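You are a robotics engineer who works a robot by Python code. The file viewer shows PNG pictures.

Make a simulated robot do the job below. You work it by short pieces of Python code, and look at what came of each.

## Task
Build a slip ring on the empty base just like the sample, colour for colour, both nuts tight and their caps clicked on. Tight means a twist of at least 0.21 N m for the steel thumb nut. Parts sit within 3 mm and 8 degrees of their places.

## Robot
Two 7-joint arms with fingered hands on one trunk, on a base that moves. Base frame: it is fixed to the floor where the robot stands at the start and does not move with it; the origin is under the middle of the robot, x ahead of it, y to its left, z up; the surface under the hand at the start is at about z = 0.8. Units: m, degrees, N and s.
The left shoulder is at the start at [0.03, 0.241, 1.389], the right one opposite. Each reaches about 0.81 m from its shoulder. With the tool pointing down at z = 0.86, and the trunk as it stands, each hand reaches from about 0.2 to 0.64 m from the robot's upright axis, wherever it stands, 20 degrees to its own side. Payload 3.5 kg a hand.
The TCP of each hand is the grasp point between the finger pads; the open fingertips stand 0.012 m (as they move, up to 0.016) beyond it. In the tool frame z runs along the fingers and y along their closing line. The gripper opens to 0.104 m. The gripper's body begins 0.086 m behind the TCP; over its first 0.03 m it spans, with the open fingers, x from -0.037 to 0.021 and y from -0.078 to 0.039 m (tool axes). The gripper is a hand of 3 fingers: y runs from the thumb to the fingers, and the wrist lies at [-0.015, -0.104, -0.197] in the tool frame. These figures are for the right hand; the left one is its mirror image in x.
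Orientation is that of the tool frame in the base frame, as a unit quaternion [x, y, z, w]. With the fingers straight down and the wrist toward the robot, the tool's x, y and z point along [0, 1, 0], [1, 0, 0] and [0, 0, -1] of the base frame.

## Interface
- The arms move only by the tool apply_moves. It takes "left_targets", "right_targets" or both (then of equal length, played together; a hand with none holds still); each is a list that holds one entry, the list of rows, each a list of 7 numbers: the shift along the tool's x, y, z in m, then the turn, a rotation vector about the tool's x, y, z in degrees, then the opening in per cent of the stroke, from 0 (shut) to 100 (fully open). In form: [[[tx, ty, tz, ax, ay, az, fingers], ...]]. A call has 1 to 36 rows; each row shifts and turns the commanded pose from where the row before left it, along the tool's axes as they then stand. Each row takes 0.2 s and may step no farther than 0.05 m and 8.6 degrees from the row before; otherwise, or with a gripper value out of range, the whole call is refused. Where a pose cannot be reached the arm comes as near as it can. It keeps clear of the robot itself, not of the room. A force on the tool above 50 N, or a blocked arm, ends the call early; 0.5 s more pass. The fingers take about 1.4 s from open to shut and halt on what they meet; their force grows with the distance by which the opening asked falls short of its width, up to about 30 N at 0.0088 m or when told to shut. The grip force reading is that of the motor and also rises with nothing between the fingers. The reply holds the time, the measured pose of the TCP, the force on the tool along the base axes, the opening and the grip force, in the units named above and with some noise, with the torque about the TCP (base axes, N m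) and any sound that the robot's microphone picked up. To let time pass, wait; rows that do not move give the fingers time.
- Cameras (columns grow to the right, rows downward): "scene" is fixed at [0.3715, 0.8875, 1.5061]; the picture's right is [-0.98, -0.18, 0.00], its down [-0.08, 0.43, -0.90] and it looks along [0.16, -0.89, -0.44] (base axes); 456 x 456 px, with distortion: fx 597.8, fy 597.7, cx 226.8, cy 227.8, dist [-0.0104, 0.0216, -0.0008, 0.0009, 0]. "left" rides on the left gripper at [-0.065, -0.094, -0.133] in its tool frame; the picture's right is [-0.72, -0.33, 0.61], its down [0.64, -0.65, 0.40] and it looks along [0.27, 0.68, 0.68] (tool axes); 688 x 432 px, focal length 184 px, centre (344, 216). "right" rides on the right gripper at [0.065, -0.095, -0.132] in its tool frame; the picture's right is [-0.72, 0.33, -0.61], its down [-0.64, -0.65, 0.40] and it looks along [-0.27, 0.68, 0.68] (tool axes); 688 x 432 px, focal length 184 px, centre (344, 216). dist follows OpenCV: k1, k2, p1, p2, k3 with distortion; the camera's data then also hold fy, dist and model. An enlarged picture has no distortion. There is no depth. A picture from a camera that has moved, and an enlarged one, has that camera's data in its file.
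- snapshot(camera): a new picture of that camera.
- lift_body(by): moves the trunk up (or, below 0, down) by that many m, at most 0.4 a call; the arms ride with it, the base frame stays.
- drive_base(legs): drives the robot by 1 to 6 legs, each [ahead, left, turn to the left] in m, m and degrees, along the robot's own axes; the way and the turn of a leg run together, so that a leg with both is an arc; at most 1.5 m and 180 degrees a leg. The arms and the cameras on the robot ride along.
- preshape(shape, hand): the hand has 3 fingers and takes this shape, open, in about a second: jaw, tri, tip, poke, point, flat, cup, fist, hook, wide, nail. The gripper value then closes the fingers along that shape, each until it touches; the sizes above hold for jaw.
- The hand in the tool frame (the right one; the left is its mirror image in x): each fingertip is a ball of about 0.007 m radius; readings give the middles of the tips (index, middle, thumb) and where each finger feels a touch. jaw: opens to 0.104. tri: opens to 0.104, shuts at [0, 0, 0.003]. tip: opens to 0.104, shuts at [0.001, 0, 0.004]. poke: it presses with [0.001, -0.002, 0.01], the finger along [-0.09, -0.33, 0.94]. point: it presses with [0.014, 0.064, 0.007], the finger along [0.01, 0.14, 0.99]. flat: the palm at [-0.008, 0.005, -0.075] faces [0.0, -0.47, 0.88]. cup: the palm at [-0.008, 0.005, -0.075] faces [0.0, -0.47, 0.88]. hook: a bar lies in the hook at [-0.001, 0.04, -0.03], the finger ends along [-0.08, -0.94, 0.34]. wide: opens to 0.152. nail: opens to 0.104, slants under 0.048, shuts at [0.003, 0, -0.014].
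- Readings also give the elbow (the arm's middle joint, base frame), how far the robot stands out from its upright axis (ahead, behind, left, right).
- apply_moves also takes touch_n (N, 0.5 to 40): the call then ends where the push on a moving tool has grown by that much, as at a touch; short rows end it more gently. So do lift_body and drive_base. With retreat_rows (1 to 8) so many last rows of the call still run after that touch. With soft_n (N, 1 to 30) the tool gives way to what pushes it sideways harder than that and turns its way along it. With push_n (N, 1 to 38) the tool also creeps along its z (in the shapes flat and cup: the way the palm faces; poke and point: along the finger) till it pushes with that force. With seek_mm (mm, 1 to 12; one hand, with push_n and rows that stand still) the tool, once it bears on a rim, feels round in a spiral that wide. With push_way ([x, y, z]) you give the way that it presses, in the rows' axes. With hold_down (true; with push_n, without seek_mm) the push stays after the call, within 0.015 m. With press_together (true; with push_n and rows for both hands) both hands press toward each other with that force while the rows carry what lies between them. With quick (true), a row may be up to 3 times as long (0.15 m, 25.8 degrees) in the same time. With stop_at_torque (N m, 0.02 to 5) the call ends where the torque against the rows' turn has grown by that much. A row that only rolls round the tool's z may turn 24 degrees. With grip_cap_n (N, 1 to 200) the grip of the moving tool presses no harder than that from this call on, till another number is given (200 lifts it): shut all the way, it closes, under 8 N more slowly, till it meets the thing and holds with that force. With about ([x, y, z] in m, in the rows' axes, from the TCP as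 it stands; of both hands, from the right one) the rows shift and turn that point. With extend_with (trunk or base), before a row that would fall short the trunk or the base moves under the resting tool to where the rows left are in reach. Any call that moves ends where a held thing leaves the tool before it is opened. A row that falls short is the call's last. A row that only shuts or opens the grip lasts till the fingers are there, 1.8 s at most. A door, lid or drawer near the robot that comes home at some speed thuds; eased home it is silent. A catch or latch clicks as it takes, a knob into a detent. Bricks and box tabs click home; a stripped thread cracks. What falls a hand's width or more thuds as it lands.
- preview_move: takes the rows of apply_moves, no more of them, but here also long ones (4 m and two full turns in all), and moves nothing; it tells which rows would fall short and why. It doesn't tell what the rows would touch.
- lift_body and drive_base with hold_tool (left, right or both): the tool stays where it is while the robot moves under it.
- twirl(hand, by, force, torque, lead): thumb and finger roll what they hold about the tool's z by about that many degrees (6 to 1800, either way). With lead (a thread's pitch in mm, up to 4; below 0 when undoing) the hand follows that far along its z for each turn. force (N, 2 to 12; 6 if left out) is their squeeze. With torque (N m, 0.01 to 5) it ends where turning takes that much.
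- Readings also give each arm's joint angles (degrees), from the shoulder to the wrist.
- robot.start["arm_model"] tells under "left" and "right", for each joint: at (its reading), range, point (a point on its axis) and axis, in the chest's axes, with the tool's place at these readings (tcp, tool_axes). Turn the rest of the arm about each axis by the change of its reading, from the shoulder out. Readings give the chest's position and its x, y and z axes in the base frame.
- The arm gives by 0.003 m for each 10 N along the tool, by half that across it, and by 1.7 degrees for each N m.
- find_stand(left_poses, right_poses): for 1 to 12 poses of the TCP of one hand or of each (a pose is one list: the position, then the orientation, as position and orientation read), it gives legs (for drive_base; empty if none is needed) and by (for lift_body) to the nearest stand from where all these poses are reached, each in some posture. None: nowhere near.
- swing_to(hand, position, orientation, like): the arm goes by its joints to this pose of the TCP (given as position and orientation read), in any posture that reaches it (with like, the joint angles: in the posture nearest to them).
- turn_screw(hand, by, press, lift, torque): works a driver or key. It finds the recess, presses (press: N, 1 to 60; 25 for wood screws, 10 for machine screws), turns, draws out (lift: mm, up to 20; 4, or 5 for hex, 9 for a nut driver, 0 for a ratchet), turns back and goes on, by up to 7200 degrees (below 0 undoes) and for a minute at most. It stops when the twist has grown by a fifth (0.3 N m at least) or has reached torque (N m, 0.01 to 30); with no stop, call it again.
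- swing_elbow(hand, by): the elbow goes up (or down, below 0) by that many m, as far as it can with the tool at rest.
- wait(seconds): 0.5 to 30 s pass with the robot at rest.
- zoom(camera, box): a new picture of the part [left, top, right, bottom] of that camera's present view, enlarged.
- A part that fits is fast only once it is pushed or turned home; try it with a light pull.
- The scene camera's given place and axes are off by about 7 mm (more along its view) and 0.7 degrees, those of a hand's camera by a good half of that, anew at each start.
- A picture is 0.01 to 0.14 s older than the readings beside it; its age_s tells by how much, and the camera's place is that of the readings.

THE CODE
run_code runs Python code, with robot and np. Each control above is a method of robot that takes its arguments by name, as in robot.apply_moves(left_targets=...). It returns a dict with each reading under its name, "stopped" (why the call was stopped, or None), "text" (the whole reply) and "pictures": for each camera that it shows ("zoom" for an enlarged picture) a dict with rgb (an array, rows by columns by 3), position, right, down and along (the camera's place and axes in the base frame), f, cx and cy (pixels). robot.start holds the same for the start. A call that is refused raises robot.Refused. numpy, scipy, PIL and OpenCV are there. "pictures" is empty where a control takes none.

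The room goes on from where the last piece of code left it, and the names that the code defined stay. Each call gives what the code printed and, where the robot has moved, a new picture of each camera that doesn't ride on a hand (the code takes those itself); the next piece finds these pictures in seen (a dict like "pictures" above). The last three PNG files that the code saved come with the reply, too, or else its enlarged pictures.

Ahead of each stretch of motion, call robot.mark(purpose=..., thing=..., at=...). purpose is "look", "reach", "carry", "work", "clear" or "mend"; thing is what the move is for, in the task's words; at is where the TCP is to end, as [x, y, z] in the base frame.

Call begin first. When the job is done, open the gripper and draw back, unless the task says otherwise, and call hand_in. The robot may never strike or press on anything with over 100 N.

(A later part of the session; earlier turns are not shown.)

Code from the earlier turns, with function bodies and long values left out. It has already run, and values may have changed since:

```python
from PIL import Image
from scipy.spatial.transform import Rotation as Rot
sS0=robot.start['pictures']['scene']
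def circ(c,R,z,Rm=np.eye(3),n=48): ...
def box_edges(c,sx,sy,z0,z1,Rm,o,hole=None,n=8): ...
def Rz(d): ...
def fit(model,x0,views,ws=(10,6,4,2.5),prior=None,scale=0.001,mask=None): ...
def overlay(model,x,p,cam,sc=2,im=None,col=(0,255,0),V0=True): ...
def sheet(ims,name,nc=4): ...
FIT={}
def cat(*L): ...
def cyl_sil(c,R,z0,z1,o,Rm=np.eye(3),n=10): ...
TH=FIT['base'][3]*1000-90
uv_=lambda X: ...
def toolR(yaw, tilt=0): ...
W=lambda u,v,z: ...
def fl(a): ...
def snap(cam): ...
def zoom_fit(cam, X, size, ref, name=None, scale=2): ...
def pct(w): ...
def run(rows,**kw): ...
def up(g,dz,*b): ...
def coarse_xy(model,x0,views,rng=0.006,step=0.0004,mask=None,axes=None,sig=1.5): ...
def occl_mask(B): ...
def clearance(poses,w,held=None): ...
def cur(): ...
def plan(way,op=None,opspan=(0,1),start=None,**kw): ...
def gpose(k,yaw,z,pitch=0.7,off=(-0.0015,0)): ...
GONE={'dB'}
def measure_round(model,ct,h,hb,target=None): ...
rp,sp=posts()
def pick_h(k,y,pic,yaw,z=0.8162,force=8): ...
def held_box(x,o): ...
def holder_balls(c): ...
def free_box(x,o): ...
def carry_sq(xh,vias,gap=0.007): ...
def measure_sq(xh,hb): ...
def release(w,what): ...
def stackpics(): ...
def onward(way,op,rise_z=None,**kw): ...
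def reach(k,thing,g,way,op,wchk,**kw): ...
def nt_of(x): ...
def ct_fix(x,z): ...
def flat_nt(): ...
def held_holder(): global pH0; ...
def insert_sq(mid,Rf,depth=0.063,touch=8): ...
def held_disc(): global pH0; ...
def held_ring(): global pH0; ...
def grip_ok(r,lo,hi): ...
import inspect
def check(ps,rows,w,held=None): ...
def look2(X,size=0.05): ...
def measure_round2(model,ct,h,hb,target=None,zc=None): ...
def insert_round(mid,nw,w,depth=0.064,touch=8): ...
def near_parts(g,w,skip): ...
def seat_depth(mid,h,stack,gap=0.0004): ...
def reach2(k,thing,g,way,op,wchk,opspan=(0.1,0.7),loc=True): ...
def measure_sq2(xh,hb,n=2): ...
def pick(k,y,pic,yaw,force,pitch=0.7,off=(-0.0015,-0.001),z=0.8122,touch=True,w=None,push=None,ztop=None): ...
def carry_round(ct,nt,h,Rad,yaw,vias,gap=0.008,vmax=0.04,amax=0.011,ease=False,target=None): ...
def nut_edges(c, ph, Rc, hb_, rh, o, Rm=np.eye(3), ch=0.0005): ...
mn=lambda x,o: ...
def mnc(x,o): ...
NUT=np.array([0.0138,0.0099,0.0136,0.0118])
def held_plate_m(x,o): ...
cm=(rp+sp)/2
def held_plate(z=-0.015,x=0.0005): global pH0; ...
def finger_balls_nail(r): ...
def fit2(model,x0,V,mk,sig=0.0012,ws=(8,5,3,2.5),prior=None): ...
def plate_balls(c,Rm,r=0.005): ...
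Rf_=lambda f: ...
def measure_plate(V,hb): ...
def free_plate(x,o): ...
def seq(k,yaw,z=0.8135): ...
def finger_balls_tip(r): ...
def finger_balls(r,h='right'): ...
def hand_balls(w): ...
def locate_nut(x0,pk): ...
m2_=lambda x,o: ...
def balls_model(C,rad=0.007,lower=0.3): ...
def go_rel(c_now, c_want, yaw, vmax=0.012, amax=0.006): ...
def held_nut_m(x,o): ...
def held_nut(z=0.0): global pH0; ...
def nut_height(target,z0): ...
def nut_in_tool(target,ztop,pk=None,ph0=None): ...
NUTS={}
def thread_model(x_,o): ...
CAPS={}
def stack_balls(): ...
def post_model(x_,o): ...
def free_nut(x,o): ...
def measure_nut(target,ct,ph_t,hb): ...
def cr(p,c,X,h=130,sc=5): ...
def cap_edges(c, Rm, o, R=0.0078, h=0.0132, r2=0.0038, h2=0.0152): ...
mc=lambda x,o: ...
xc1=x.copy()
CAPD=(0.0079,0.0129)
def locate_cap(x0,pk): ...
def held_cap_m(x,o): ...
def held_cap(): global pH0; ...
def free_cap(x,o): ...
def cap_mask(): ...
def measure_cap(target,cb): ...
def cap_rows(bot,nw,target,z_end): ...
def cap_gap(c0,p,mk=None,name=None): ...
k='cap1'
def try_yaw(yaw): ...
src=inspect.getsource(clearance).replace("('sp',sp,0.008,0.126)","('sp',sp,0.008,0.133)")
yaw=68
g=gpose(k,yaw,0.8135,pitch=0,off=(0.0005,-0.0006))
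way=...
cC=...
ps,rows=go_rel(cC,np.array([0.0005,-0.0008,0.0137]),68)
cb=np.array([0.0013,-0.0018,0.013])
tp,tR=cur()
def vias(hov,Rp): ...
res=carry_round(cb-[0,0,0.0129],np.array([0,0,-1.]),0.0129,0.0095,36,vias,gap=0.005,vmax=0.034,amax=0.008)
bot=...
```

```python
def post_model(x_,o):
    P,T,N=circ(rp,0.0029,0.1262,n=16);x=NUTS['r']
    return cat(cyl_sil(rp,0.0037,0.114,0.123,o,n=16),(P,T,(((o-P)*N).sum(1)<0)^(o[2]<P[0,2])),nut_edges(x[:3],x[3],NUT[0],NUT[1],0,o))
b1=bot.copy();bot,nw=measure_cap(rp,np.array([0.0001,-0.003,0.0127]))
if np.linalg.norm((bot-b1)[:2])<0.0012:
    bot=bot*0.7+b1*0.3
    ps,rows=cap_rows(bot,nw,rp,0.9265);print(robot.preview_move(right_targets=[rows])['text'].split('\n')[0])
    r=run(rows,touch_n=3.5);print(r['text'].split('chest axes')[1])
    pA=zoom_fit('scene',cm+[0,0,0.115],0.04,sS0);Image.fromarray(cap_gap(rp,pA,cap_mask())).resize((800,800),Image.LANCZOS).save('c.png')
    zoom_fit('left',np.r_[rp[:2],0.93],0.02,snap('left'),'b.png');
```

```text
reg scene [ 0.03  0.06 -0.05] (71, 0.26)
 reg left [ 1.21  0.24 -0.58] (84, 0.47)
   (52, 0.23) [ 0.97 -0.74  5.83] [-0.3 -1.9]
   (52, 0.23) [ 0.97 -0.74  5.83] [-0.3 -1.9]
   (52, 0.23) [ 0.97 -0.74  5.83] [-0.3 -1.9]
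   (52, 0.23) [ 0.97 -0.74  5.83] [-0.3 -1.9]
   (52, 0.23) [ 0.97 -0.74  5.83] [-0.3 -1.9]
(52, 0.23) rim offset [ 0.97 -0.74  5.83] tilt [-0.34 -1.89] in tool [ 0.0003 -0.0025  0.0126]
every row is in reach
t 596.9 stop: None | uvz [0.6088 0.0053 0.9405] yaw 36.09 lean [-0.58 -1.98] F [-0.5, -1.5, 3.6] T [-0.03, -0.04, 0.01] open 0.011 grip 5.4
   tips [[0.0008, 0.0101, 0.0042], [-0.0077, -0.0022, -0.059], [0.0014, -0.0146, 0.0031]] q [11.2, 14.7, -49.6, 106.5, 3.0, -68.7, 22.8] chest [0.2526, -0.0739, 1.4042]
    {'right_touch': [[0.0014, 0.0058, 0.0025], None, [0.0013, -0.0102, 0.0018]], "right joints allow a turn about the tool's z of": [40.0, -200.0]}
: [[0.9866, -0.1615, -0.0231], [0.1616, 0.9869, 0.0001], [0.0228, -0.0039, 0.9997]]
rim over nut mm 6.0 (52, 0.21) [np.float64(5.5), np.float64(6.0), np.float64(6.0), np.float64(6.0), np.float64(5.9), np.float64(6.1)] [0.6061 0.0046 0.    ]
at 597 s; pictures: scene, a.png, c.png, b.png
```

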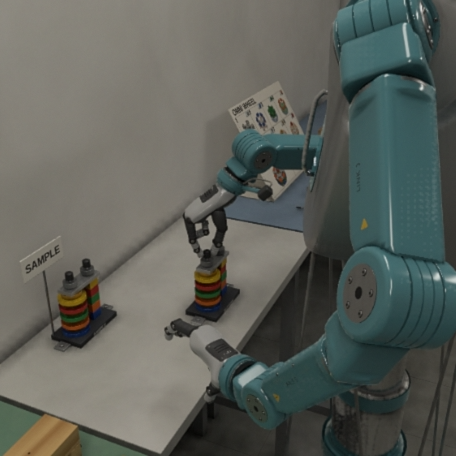

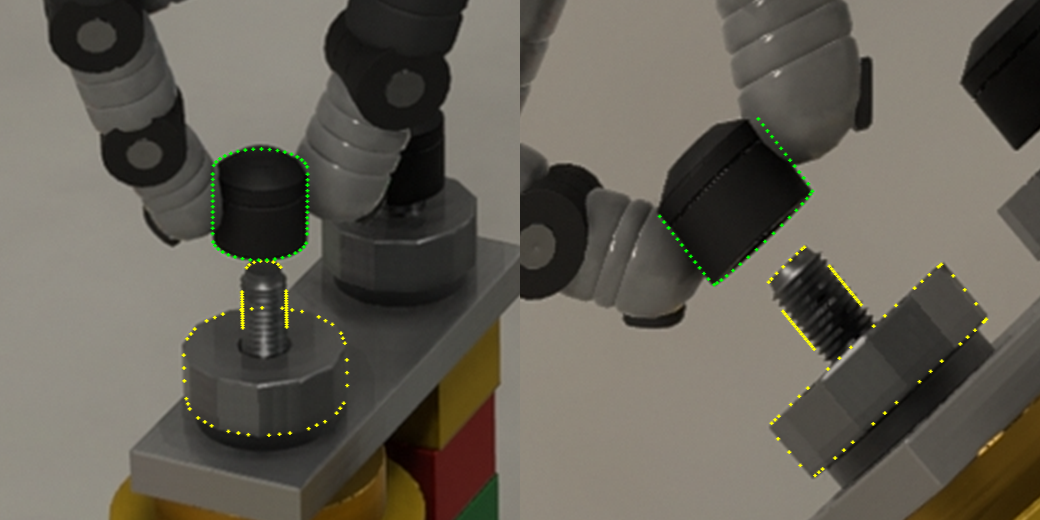

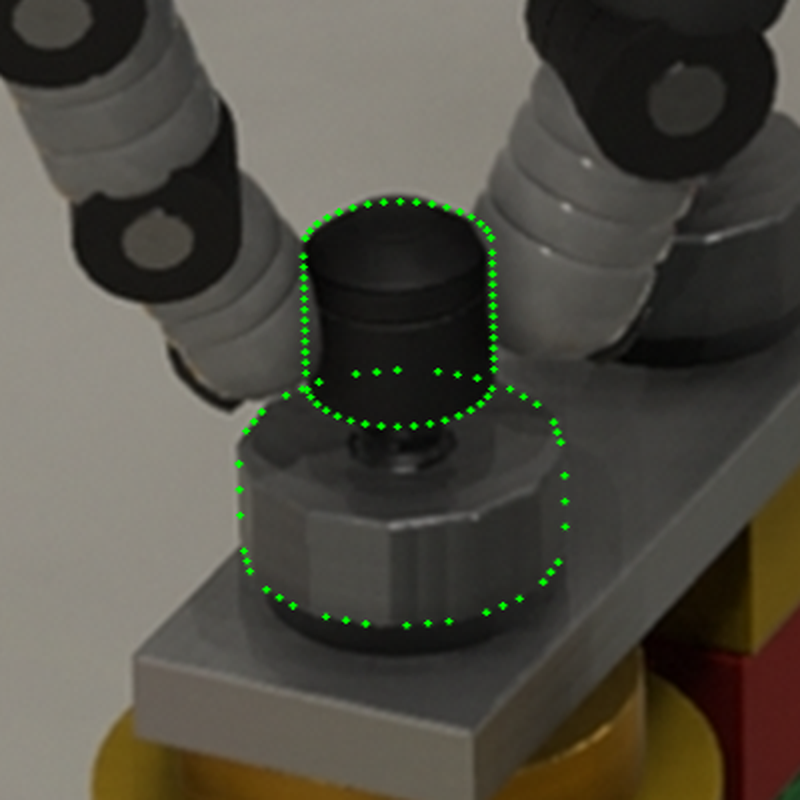

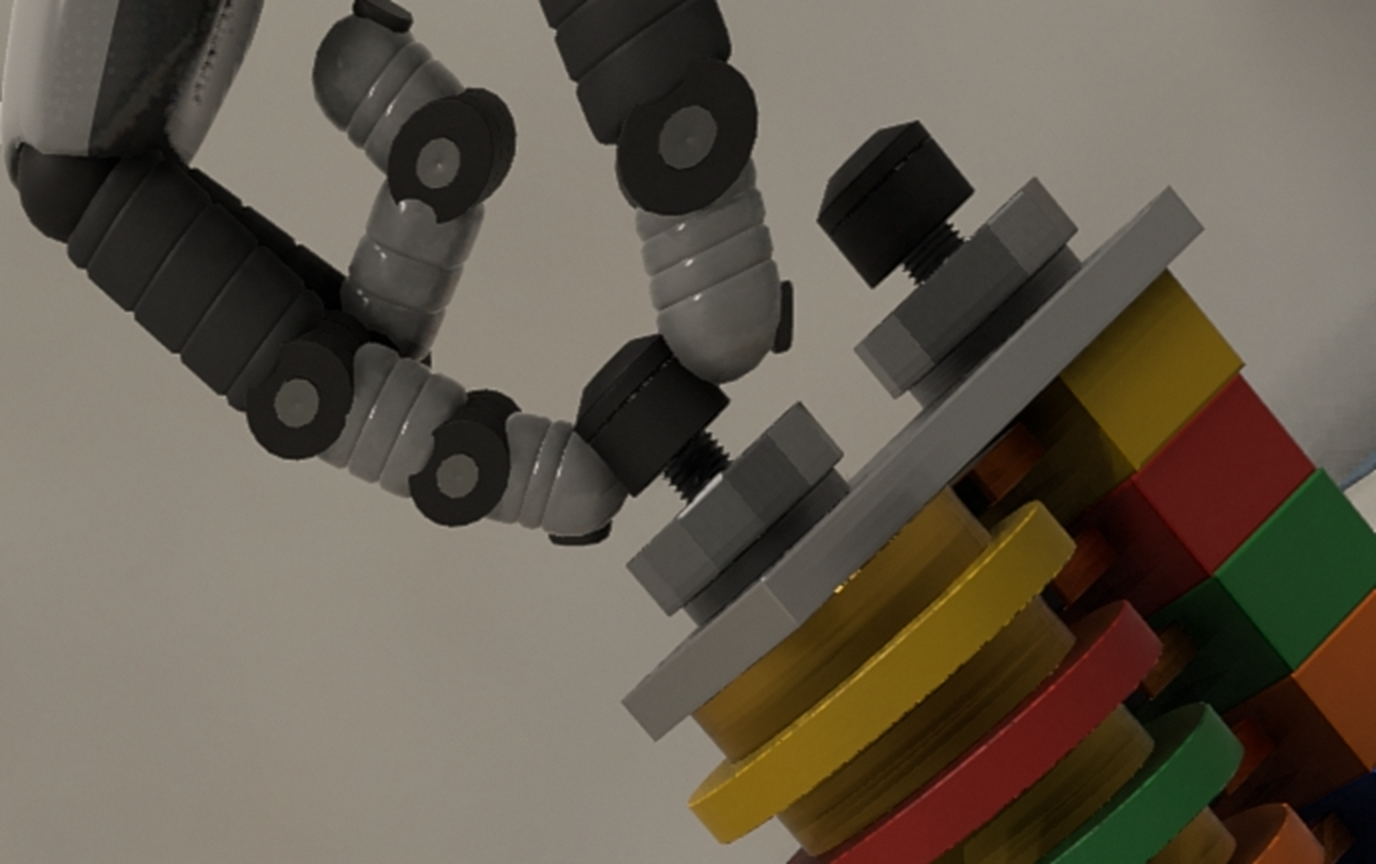

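```python
robot.mark(purpose='work',thing='cap',at=fl(cur()[0]-[0,0,0.003]))
dn=cur()[1].T@np.array([0,0,-1.])
rows=[[0,0,0,0,0,0,0]]*2+[[*(dn*0.0008),0,0,0,0]]*10
r=run(rows,touch_n=15,grip_cap_n=22);print(r['text'].split('chest axes')[1])
pA=zoom_fit('scene',cm+[0,0,0.115],0.04,sS0);Image.fromarray(cap_gap(rp,pA,cap_mask())).resize((800,800),Image.LANCZOS).save('a.png')
zoom_fit('left',np.r_[rp[:2],0.93],0.02,snap('left'),'b.png');
```

```text
t 599.7 stop: None | uvz [0.61   0.0058 0.9381] yaw 36.03 lean [-0.28 -1.48] F [0.6, -1.0, 11.6] T [0.02, 0.0, -0.02] open 0.0083 grip 21.8
   tips [[0.0019, 0.01, 0.0041], [-0.0074, -0.0036, -0.0582], [-0.0011, -0.0136, 0.0021]] q [10.9, 14.9, -49.5, 106.1, 2.8, -67.5, 22.8] chest [0.2523, -0.0738, 1.4036]
    {'right_touch': [[0.001, 0.0064, 0.0033], None, [0.0003, -0.009, 0.0019]], "right joints allow a turn about the tool's z of": [40.0, -200.0], 'heard': 'snap'}
: [[0.9866, -0.1615, -0.0228], [0.1615, 0.9869, 0.0], [0.0225, -0.0037, 0.9997]]
heard: snap
rim over nut mm 5.15 (51, 0.42) [np.float64(5.2), np.float64(5.1), np.float64(5.1), np.float64(5.1), np.float64(5.2), np.float64(5.2)] [0.6061 0.0046 0.    ]
at 600 s; pictures: scene, a.png, b.png
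```

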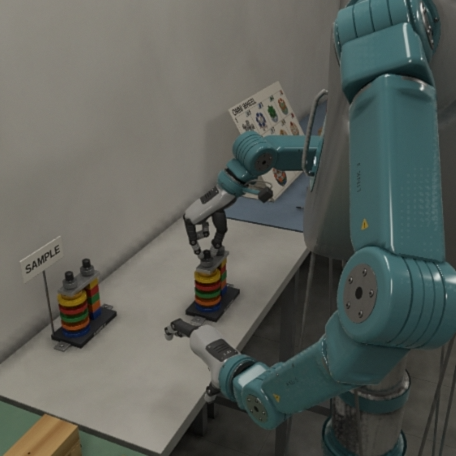

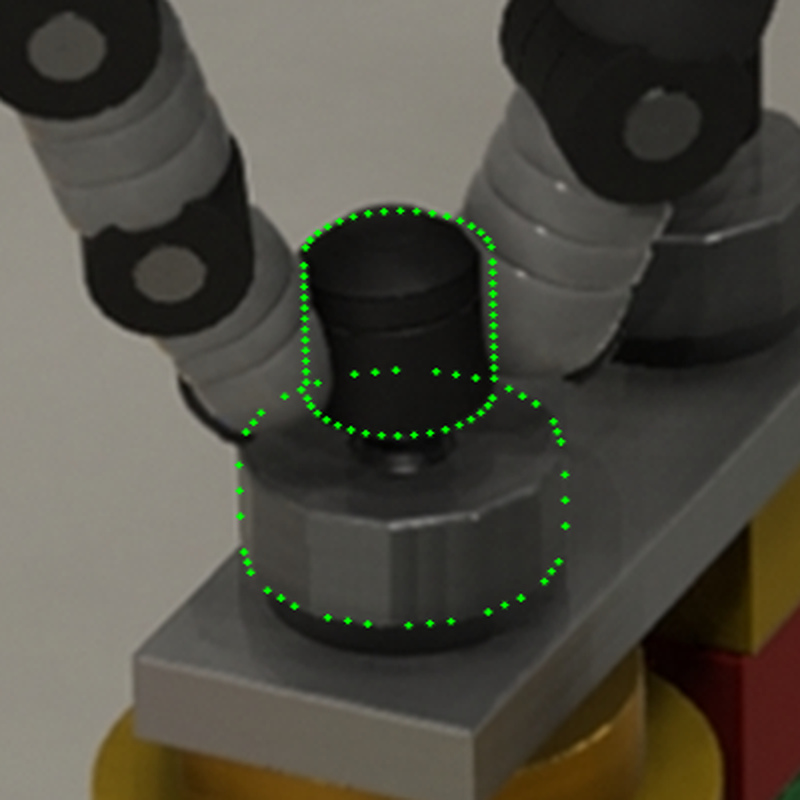

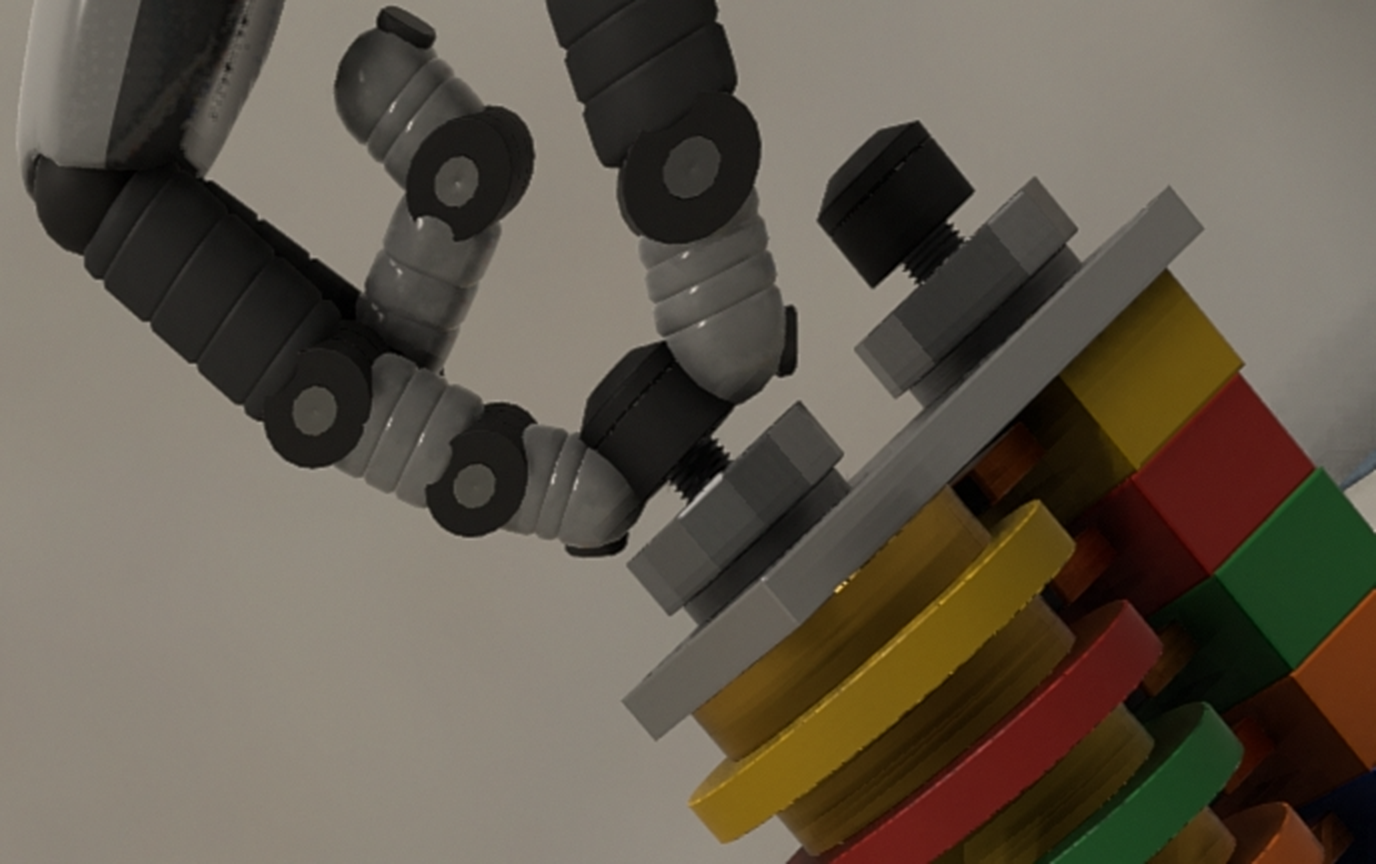

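```python
r=run([[*(-dn*0.0022),0,0,0,0]]*2+[[*(-dn*0.0012),0,0,0,0]]*2+[[0,0,0,0,0,0,0]]*2,grip_cap_n=14);print(r['text'].split('chest axes')[1])
pA=zoom_fit('scene',cm+[0,0,0.115],0.04,sS0);Image.fromarray(cap_gap(rp,pA,cap_mask())).resize((600,600),Image.LANCZOS).save('a.png')
```

```text
t 601.0 stop: None | uvz [0.6088 0.0042 0.9387] yaw 36.09 lean [-0.58 -1.98] F [1.7, -1.8, 0.9] T [0.0, -0.05, 0.02] open 0.0069 grip 14.5
   tips [[0.0011, 0.0095, 0.0054], [-0.0074, -0.0036, -0.0582], [0.0008, -0.014, 0.0028]] q [11.0, 14.8, -49.5, 106.4, 2.9, -68.5, 22.7] chest [0.2543, -0.0746, 1.404]
    {'left_mean force': [0.05, 0.15, 0.11], 'right_mean force': [1.5, -1.88, 1.11], 'right_touch': [[0.0004, 0.0059, 0.004], None, [0.0013, -0.0095, 0.0017]], "right joints allow a turn about the tool's z of": [40.0, -200.0]}
: [[0.9866, -0.1616, -0.0234], [0.1616, 0.9869, 0.0002], [0.0231, -0.0039, 0.9997]]
rim over nut mm 5.12 (50, 0.4) [np.float64(5.1), np.float64(5.1), np.float64(5.1), np.float64(5.1), np.float64(5.1), np.float64(5.1)] [0.6061 0.0046 0.    ]
at 601 s; pictures: scene, a.png
```

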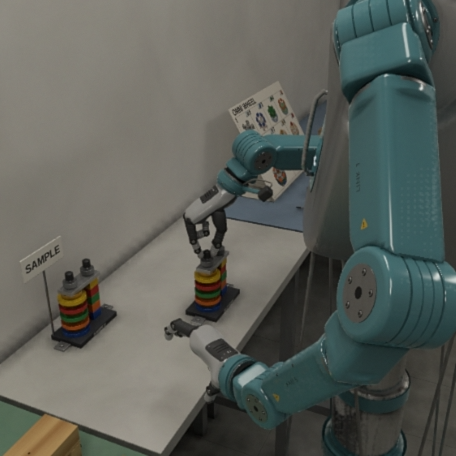

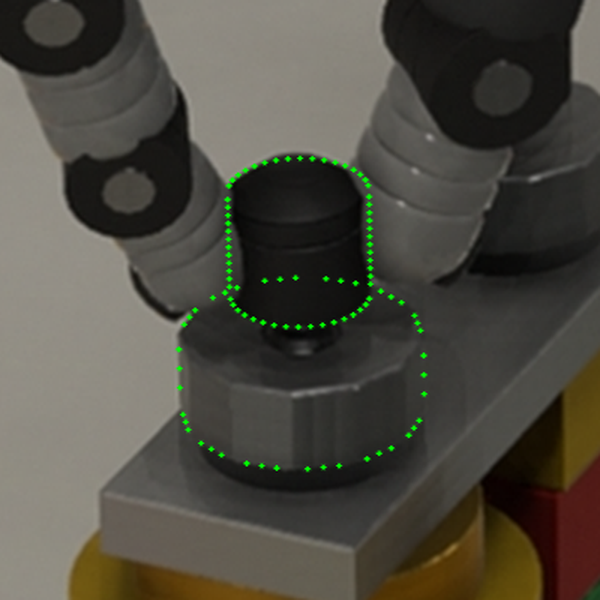

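```python
r=run([[*(-dn*0.0012),0,0,0,0]]*2+[[0,0,0,0,0,0,0]]*2);print(r['text'].split('chest axes')[1])
pA=zoom_fit('scene',cm+[0,0,0.115],0.04,sS0);Image.fromarray(cap_gap(rp,pA,cap_mask())).resize((600,600),Image.LANCZOS).save('a.png')
```

```text
t 601.9 stop: None | uvz [0.6092 0.0042 0.9404] yaw 36.02 lean [-0.62 -2.09] F [2.0, -1.5, -3.7] T [0.02, -0.06, 0.02] open 0.0068 grip 14.4
   tips [[0.0013, 0.0095, 0.0051], [-0.0074, -0.0036, -0.0582], [0.0008, -0.014, 0.0028]] q [11.1, 14.8, -49.5, 106.6, 2.9, -68.8, 22.7] chest [0.2546, -0.0747, 1.404]
    {'left_mean force': [-0.12, -0.37, 0.12], 'right_mean force': [2.2, -1.56, -2.71], 'right_touch': [[0.0007, 0.0061, 0.0042], None, [0.0017, -0.0092, 0.0023]], "right joints allow a turn about the tool's z of": [40.0, -210.0]}
: [[0.9866, -0.1615, -0.0236], [0.1616, 0.9869, 0.0002], [0.0233, -0.004, 0.9997]]
rim over nut mm 5.18 (54, 0.33) [np.float64(5.2), np.float64(5.2), np.float64(5.2), np.float64(5.2), np.float64(3.6), np.float64(5.2)] [0.6061 0.0046 0.    ]
at 602 s; pictures: scene, a.png
```

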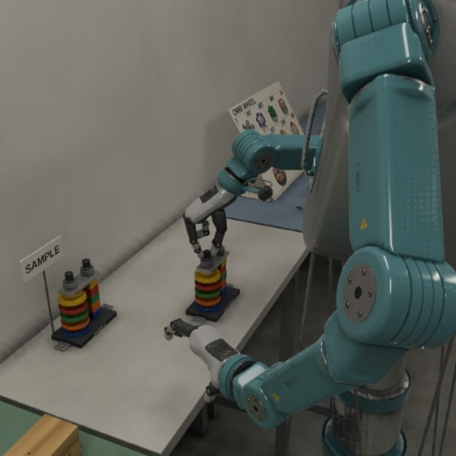

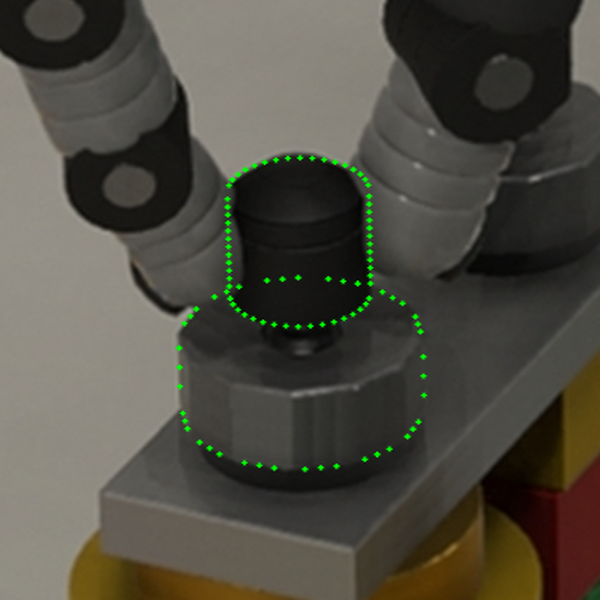

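```python
src=src.replace("('rp',rp,0.007,0.126)","('rp',rp,0.008,0.133)");exec(src)
r=release(0.032,'cap')
tp,tR=cur();end=W(0.57,-0.13,1.03)
ps,rows=plan([(np.r_[tp[:2],0.975],tR,0.015),(end,toolR(TH+25))],op=100,opspan=(0.3,0.95))
if check(ps,rows,0.034):
    robot.mark(purpose='clear',thing='slip ring',at=fl(end));r=run(rows)
pF=zoom_fit('scene',cm+[0,0,0.06],0.085,sS0);pG=zoom_fit('scene',cm+W(0.2,0.184,0.06),0.085,sS0)
sheet([np.array(Image.fromarray(np.asarray(p['rgb']).astype(np.uint8)).resize((912,912),Image.LANCZOS)) for p in(pG,pF)],'a.png',2)
zoom_fit('left',cm+[0,0,0.06],0.08,snap('left'),'b.png');
```

```text
t 604.4 stop: None | uvz [0.6093 0.0043 0.9404] yaw 36.03 lean [-0.8  -1.91] F [-0.3, -0.5, 0.4] T [-0.03, 0.02, 0.01] open 0.0316 grip 0.0
   tips [[0.0001, 0.024, 0.004], [-0.0098, -0.0044, -0.0476], [-0.0004, -0.0252, 0.0027]] q [11.1, 14.8, -49.5, 106.5, 3.0, -68.6, 22.7] chest [0.2541, -0.0744, 1.404]
    {'left_mean force': [-0.13, -0.14, 0.0], 'right_mean force': [0.37, -0.25, 0.05], "right joints allow a turn about the tool's z of": [40.0, -200.0]}
8 rows; clear {'rp': 5, 'sp': 25, 'stack': 13, 'stack_s': 25} from 1 | every row is in reach
t 606.4 stop: None | uvz [ 0.5673 -0.1297  1.0298] yaw 24.74 lean [-0.21  0.1 ] F [-0.7, 0.4, -0.5] T [-0.01, -0.02, 0.02] open 0.0929 grip 0.1
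   tips [[0.0006, 0.0568, 0.003], [-0.0093, -0.0039, -0.0466], [0.0003, -0.056, 0.0019]] q [-3.9, 35.2, -32.9, 140.0, 8.8, -80.0, 30.4] chest [0.2542, -0.0743, 1.404]
    {"right joints allow a turn about the tool's z of": [70.0, -290.0]}
at 606 s; pictures: scene, a.png, b.png
```

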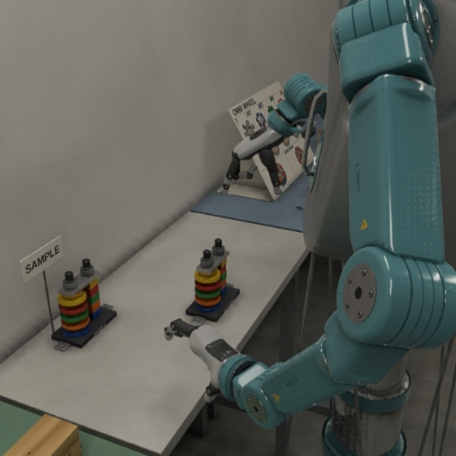

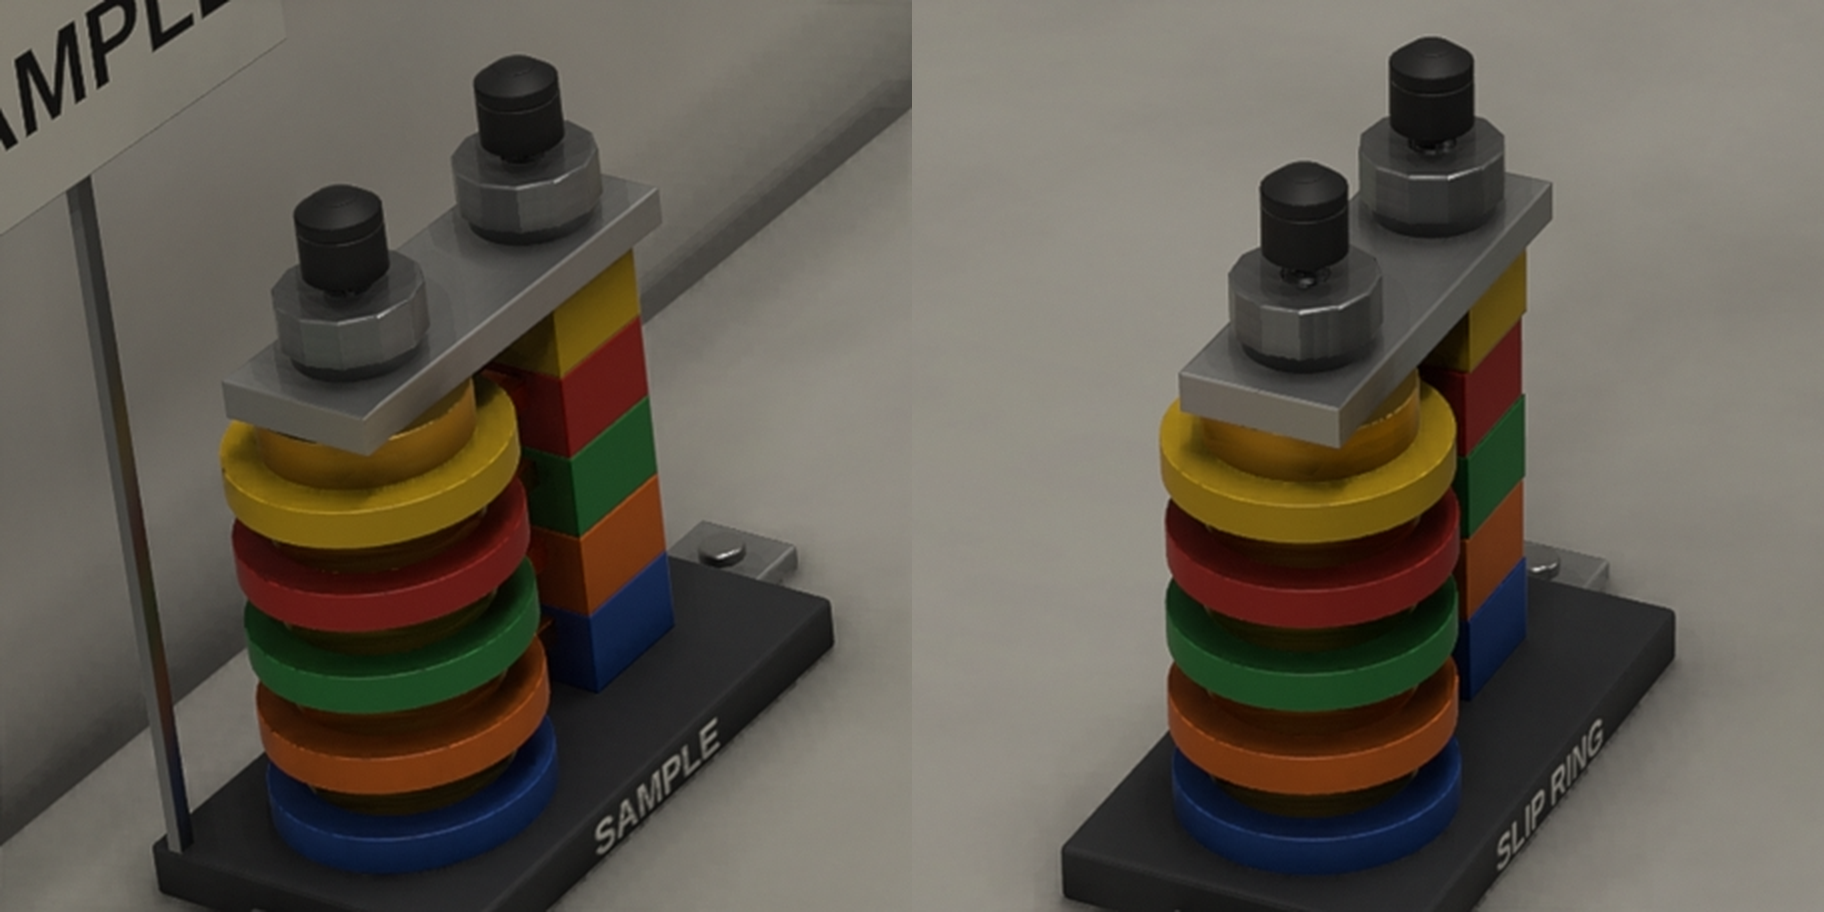

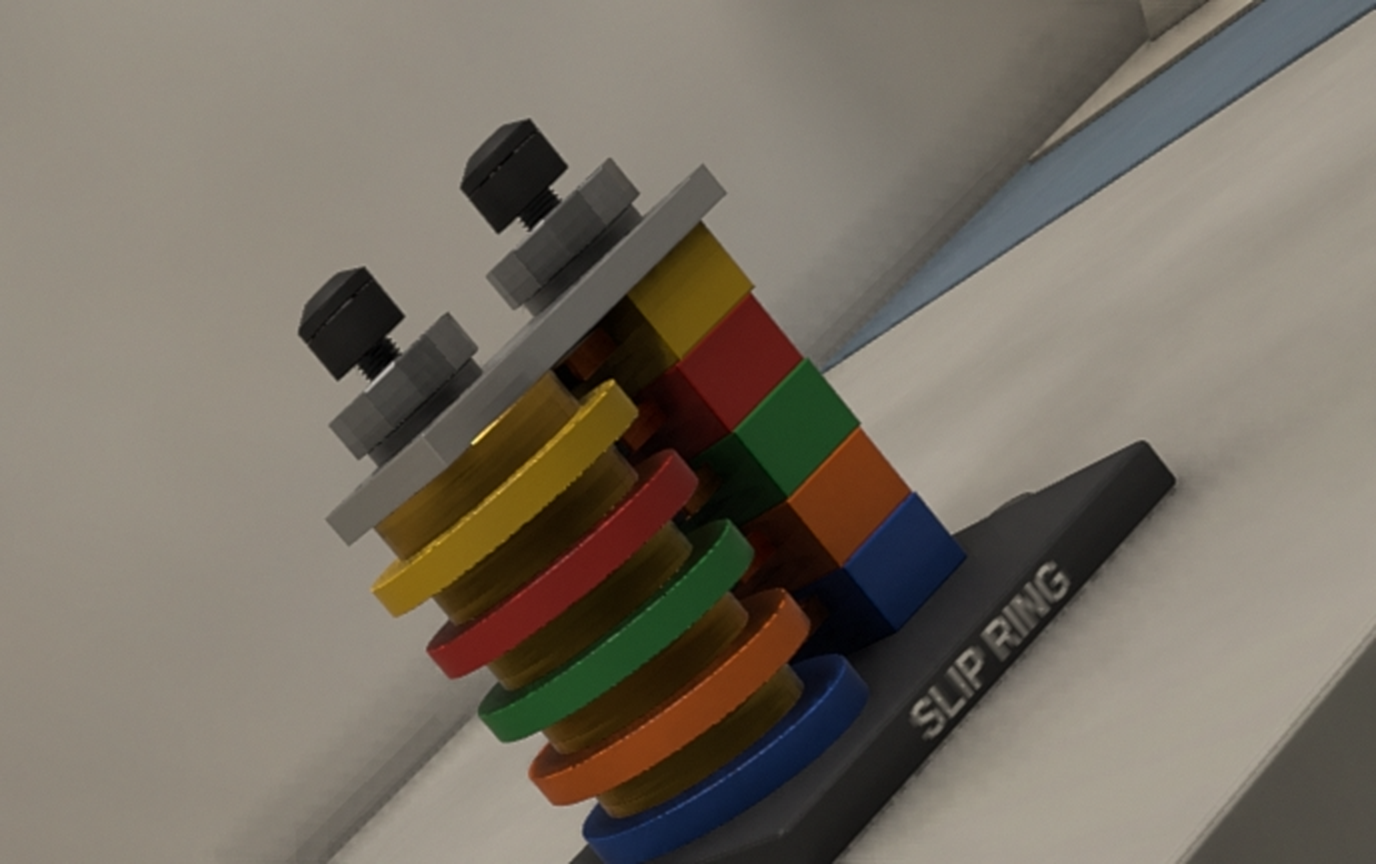

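```python
def survey(c0,p):
    Rb=Rz(FIT['base'][3]*1000);xb=FIT['base']
    mb=lambda x,o:box_edges(np.r_[x[:2],0.8118],xb[4],xb[5],-xb[6],0,Rz(xb[3]*1000+x[2]*1000),o,n=16)
    occ=np.array([[*(c0[:2]+(rp-cm)[:2]),z,0.03] for z in np.arange(0.82,0.92,0.01)]+[[*(c0[:2]+(sp-cm)[:2]),z,0.02] for z in np.arange(0.82,0.92,0.01)])
    x=coarse_xy(lambda x,o:mb(np.r_[x[:2],0],o),np.r_[c0[:2],0],[(p,'scene')],rng=0.007,mask=occl_mask(occ))
    x,q=fit(mb,np.r_[x[:2],0],[(p,'scene')],ws=(6,4,2.5),mask=occl_mask(occ));c=np.r_[x[:2],0.8118];print('base',uv_(c),round(x[2]*1000,2),q);im=overlay(mb,x,p,'scene')
    for nm,d in(('r',rp-cm),('s',sp-cm)):
        a=(c+d)[:2];out=[]
        for ph in(0,10,20):
            m_=lambda x,o:cat(nut_edges(np.r_[a+x[3:5],x[0]],x[2]*100,NUT[0],NUT[1],0,o),cap_edges(np.r_[a+x[3:5],x[1]],np.eye(3),o,*CAPD))
            for g0 in(0.927,0.9287):
                y_,q=fit(m_,[0.9238,g0,np.radians(ph)/100,0,0],[(p,'scene')],ws=(6,4,2.5),prior=lambda x:np.array([(x[3:5]@W(0,1,0)[:2])/0.00002]));out.append((q[1]/q[0],y_,q))
        _,y_,q=min(out,key=lambda t:t[0]);print(nm,'nut top',round((y_[0]-0.8118)*1000,2),'cap rim',round((y_[1]-0.8118)*1000,2),'phase',round(np.degrees(y_[2]*100)%30,1),'side',(y_[3:5]*1000).round(2),q);im=overlay(m_,y_,p,'scene',im=im)
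    return im
pF=zoom_fit('scene',cm+[0,0,0.055],0.1,sS0);pG=zoom_fit('scene',cm+W(0.2,0.184,0.055),0.1,sS0)
sheet([survey(cm+W(0.2,0.1835,0),pG),survey(cm,pF)],'a.png',2)
pA=zoom_fit('scene',cm+[0,0,0.115],0.04,sS0)
for nm,q_ in(('r',rp),('s',sp)):
    out=[]
    for ph in np.arange(0,30,5):
        m_=lambda x,o:nut_edges(np.r_[q_[:2],0.9238]+x[:3],x[3]*100,NUT[0],NUT[1],0,o)
        x,q=fit(m_,[0,0,0,np.radians(ph)/100],[(pA,'scene')],ws=(6,4,2.5),prior=lambda x:x[:3]/0.0003,mask=occl_mask(np.array([[*q_[:2],z,0.009] for z in(0.93,0.935,0.94)])));out.append((q[1],round(np.degrees(x[3]*100)%30,1)))
    print(nm,sorted(out)[:3])
```

```text
base [0.8046 0.1627 0.8118] 0.24 (107, 0.28)
r nut top 113.59 cap rim 116.75 phase 15.9 side [ 0.07 -0.02] (97, 0.25)
s nut top 113.66 cap rim 116.9 phase 16.0 side [ 0.01 -0.  ] (98, 0.25)
base [ 0.6063 -0.0228  0.8118] 0.19 (113, 0.4)
r nut top 111.75 cap rim 116.94 phase 8.0 side [ 0.18 -0.05] (95, 0.21)
s nut top 112.45 cap rim 116.9 phase 9.2 side [ 0.25 -0.07] (94, 0.29)
r [(0.22, np.float64(7.7)), (0.22, np.float64(7.7)), (0.23, np.float64(7.6))]
s [(0.14, np.float64(21.6)), (0.16, np.float64(21.5)), (0.19, np.float64(21.1))]
at 606 s; pictures: a.png
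```

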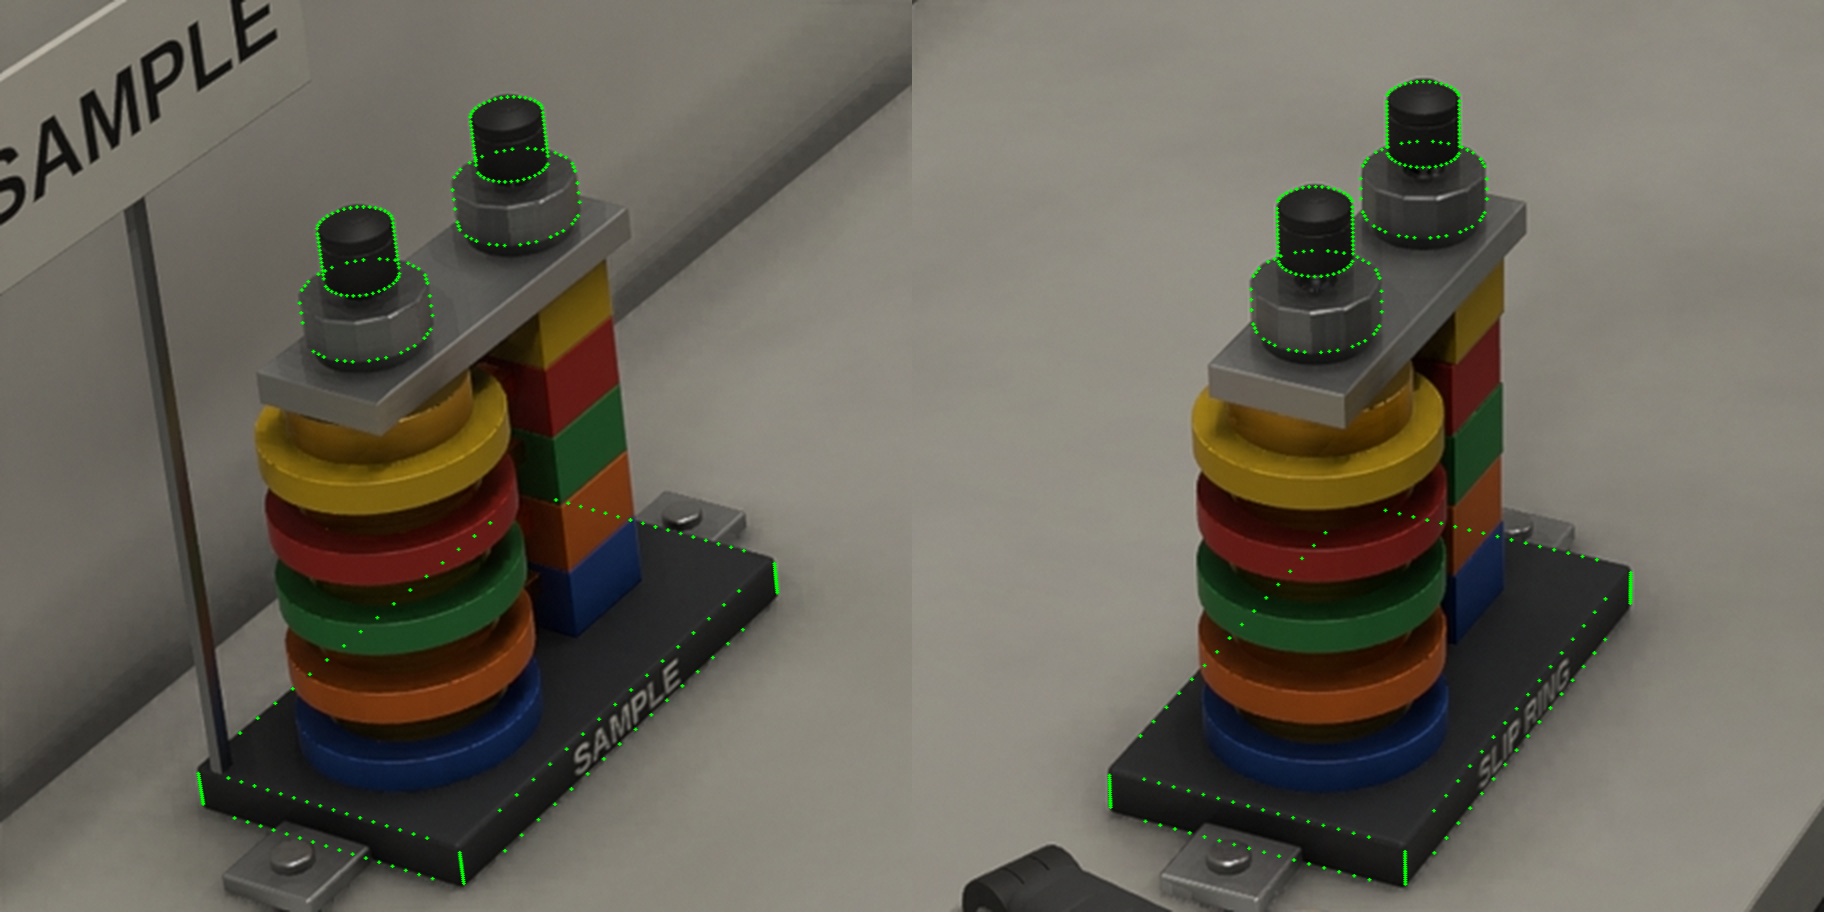

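```python
from PIL import Image
r = robot.snapshot(camera="scene")
img = r["pictures"]["scene"]["rgb"]
Image.fromarray(np.asarray(img).astype(np.uint8)).resize((912,912), Image.LANCZOS).save("final_scene.png")
print(r["text"][:1500])
```

```text
taken
at 606 s; pictures: final_scene.png
```

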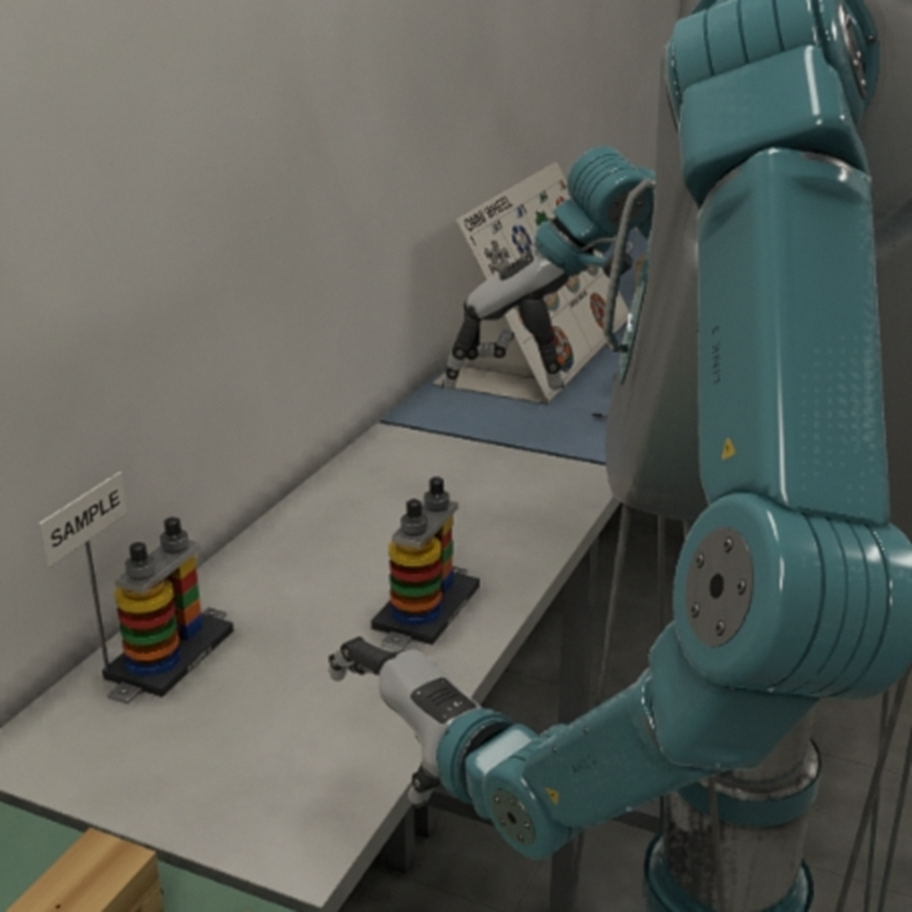

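Request:
hand_in()

```text
Handed in.
```

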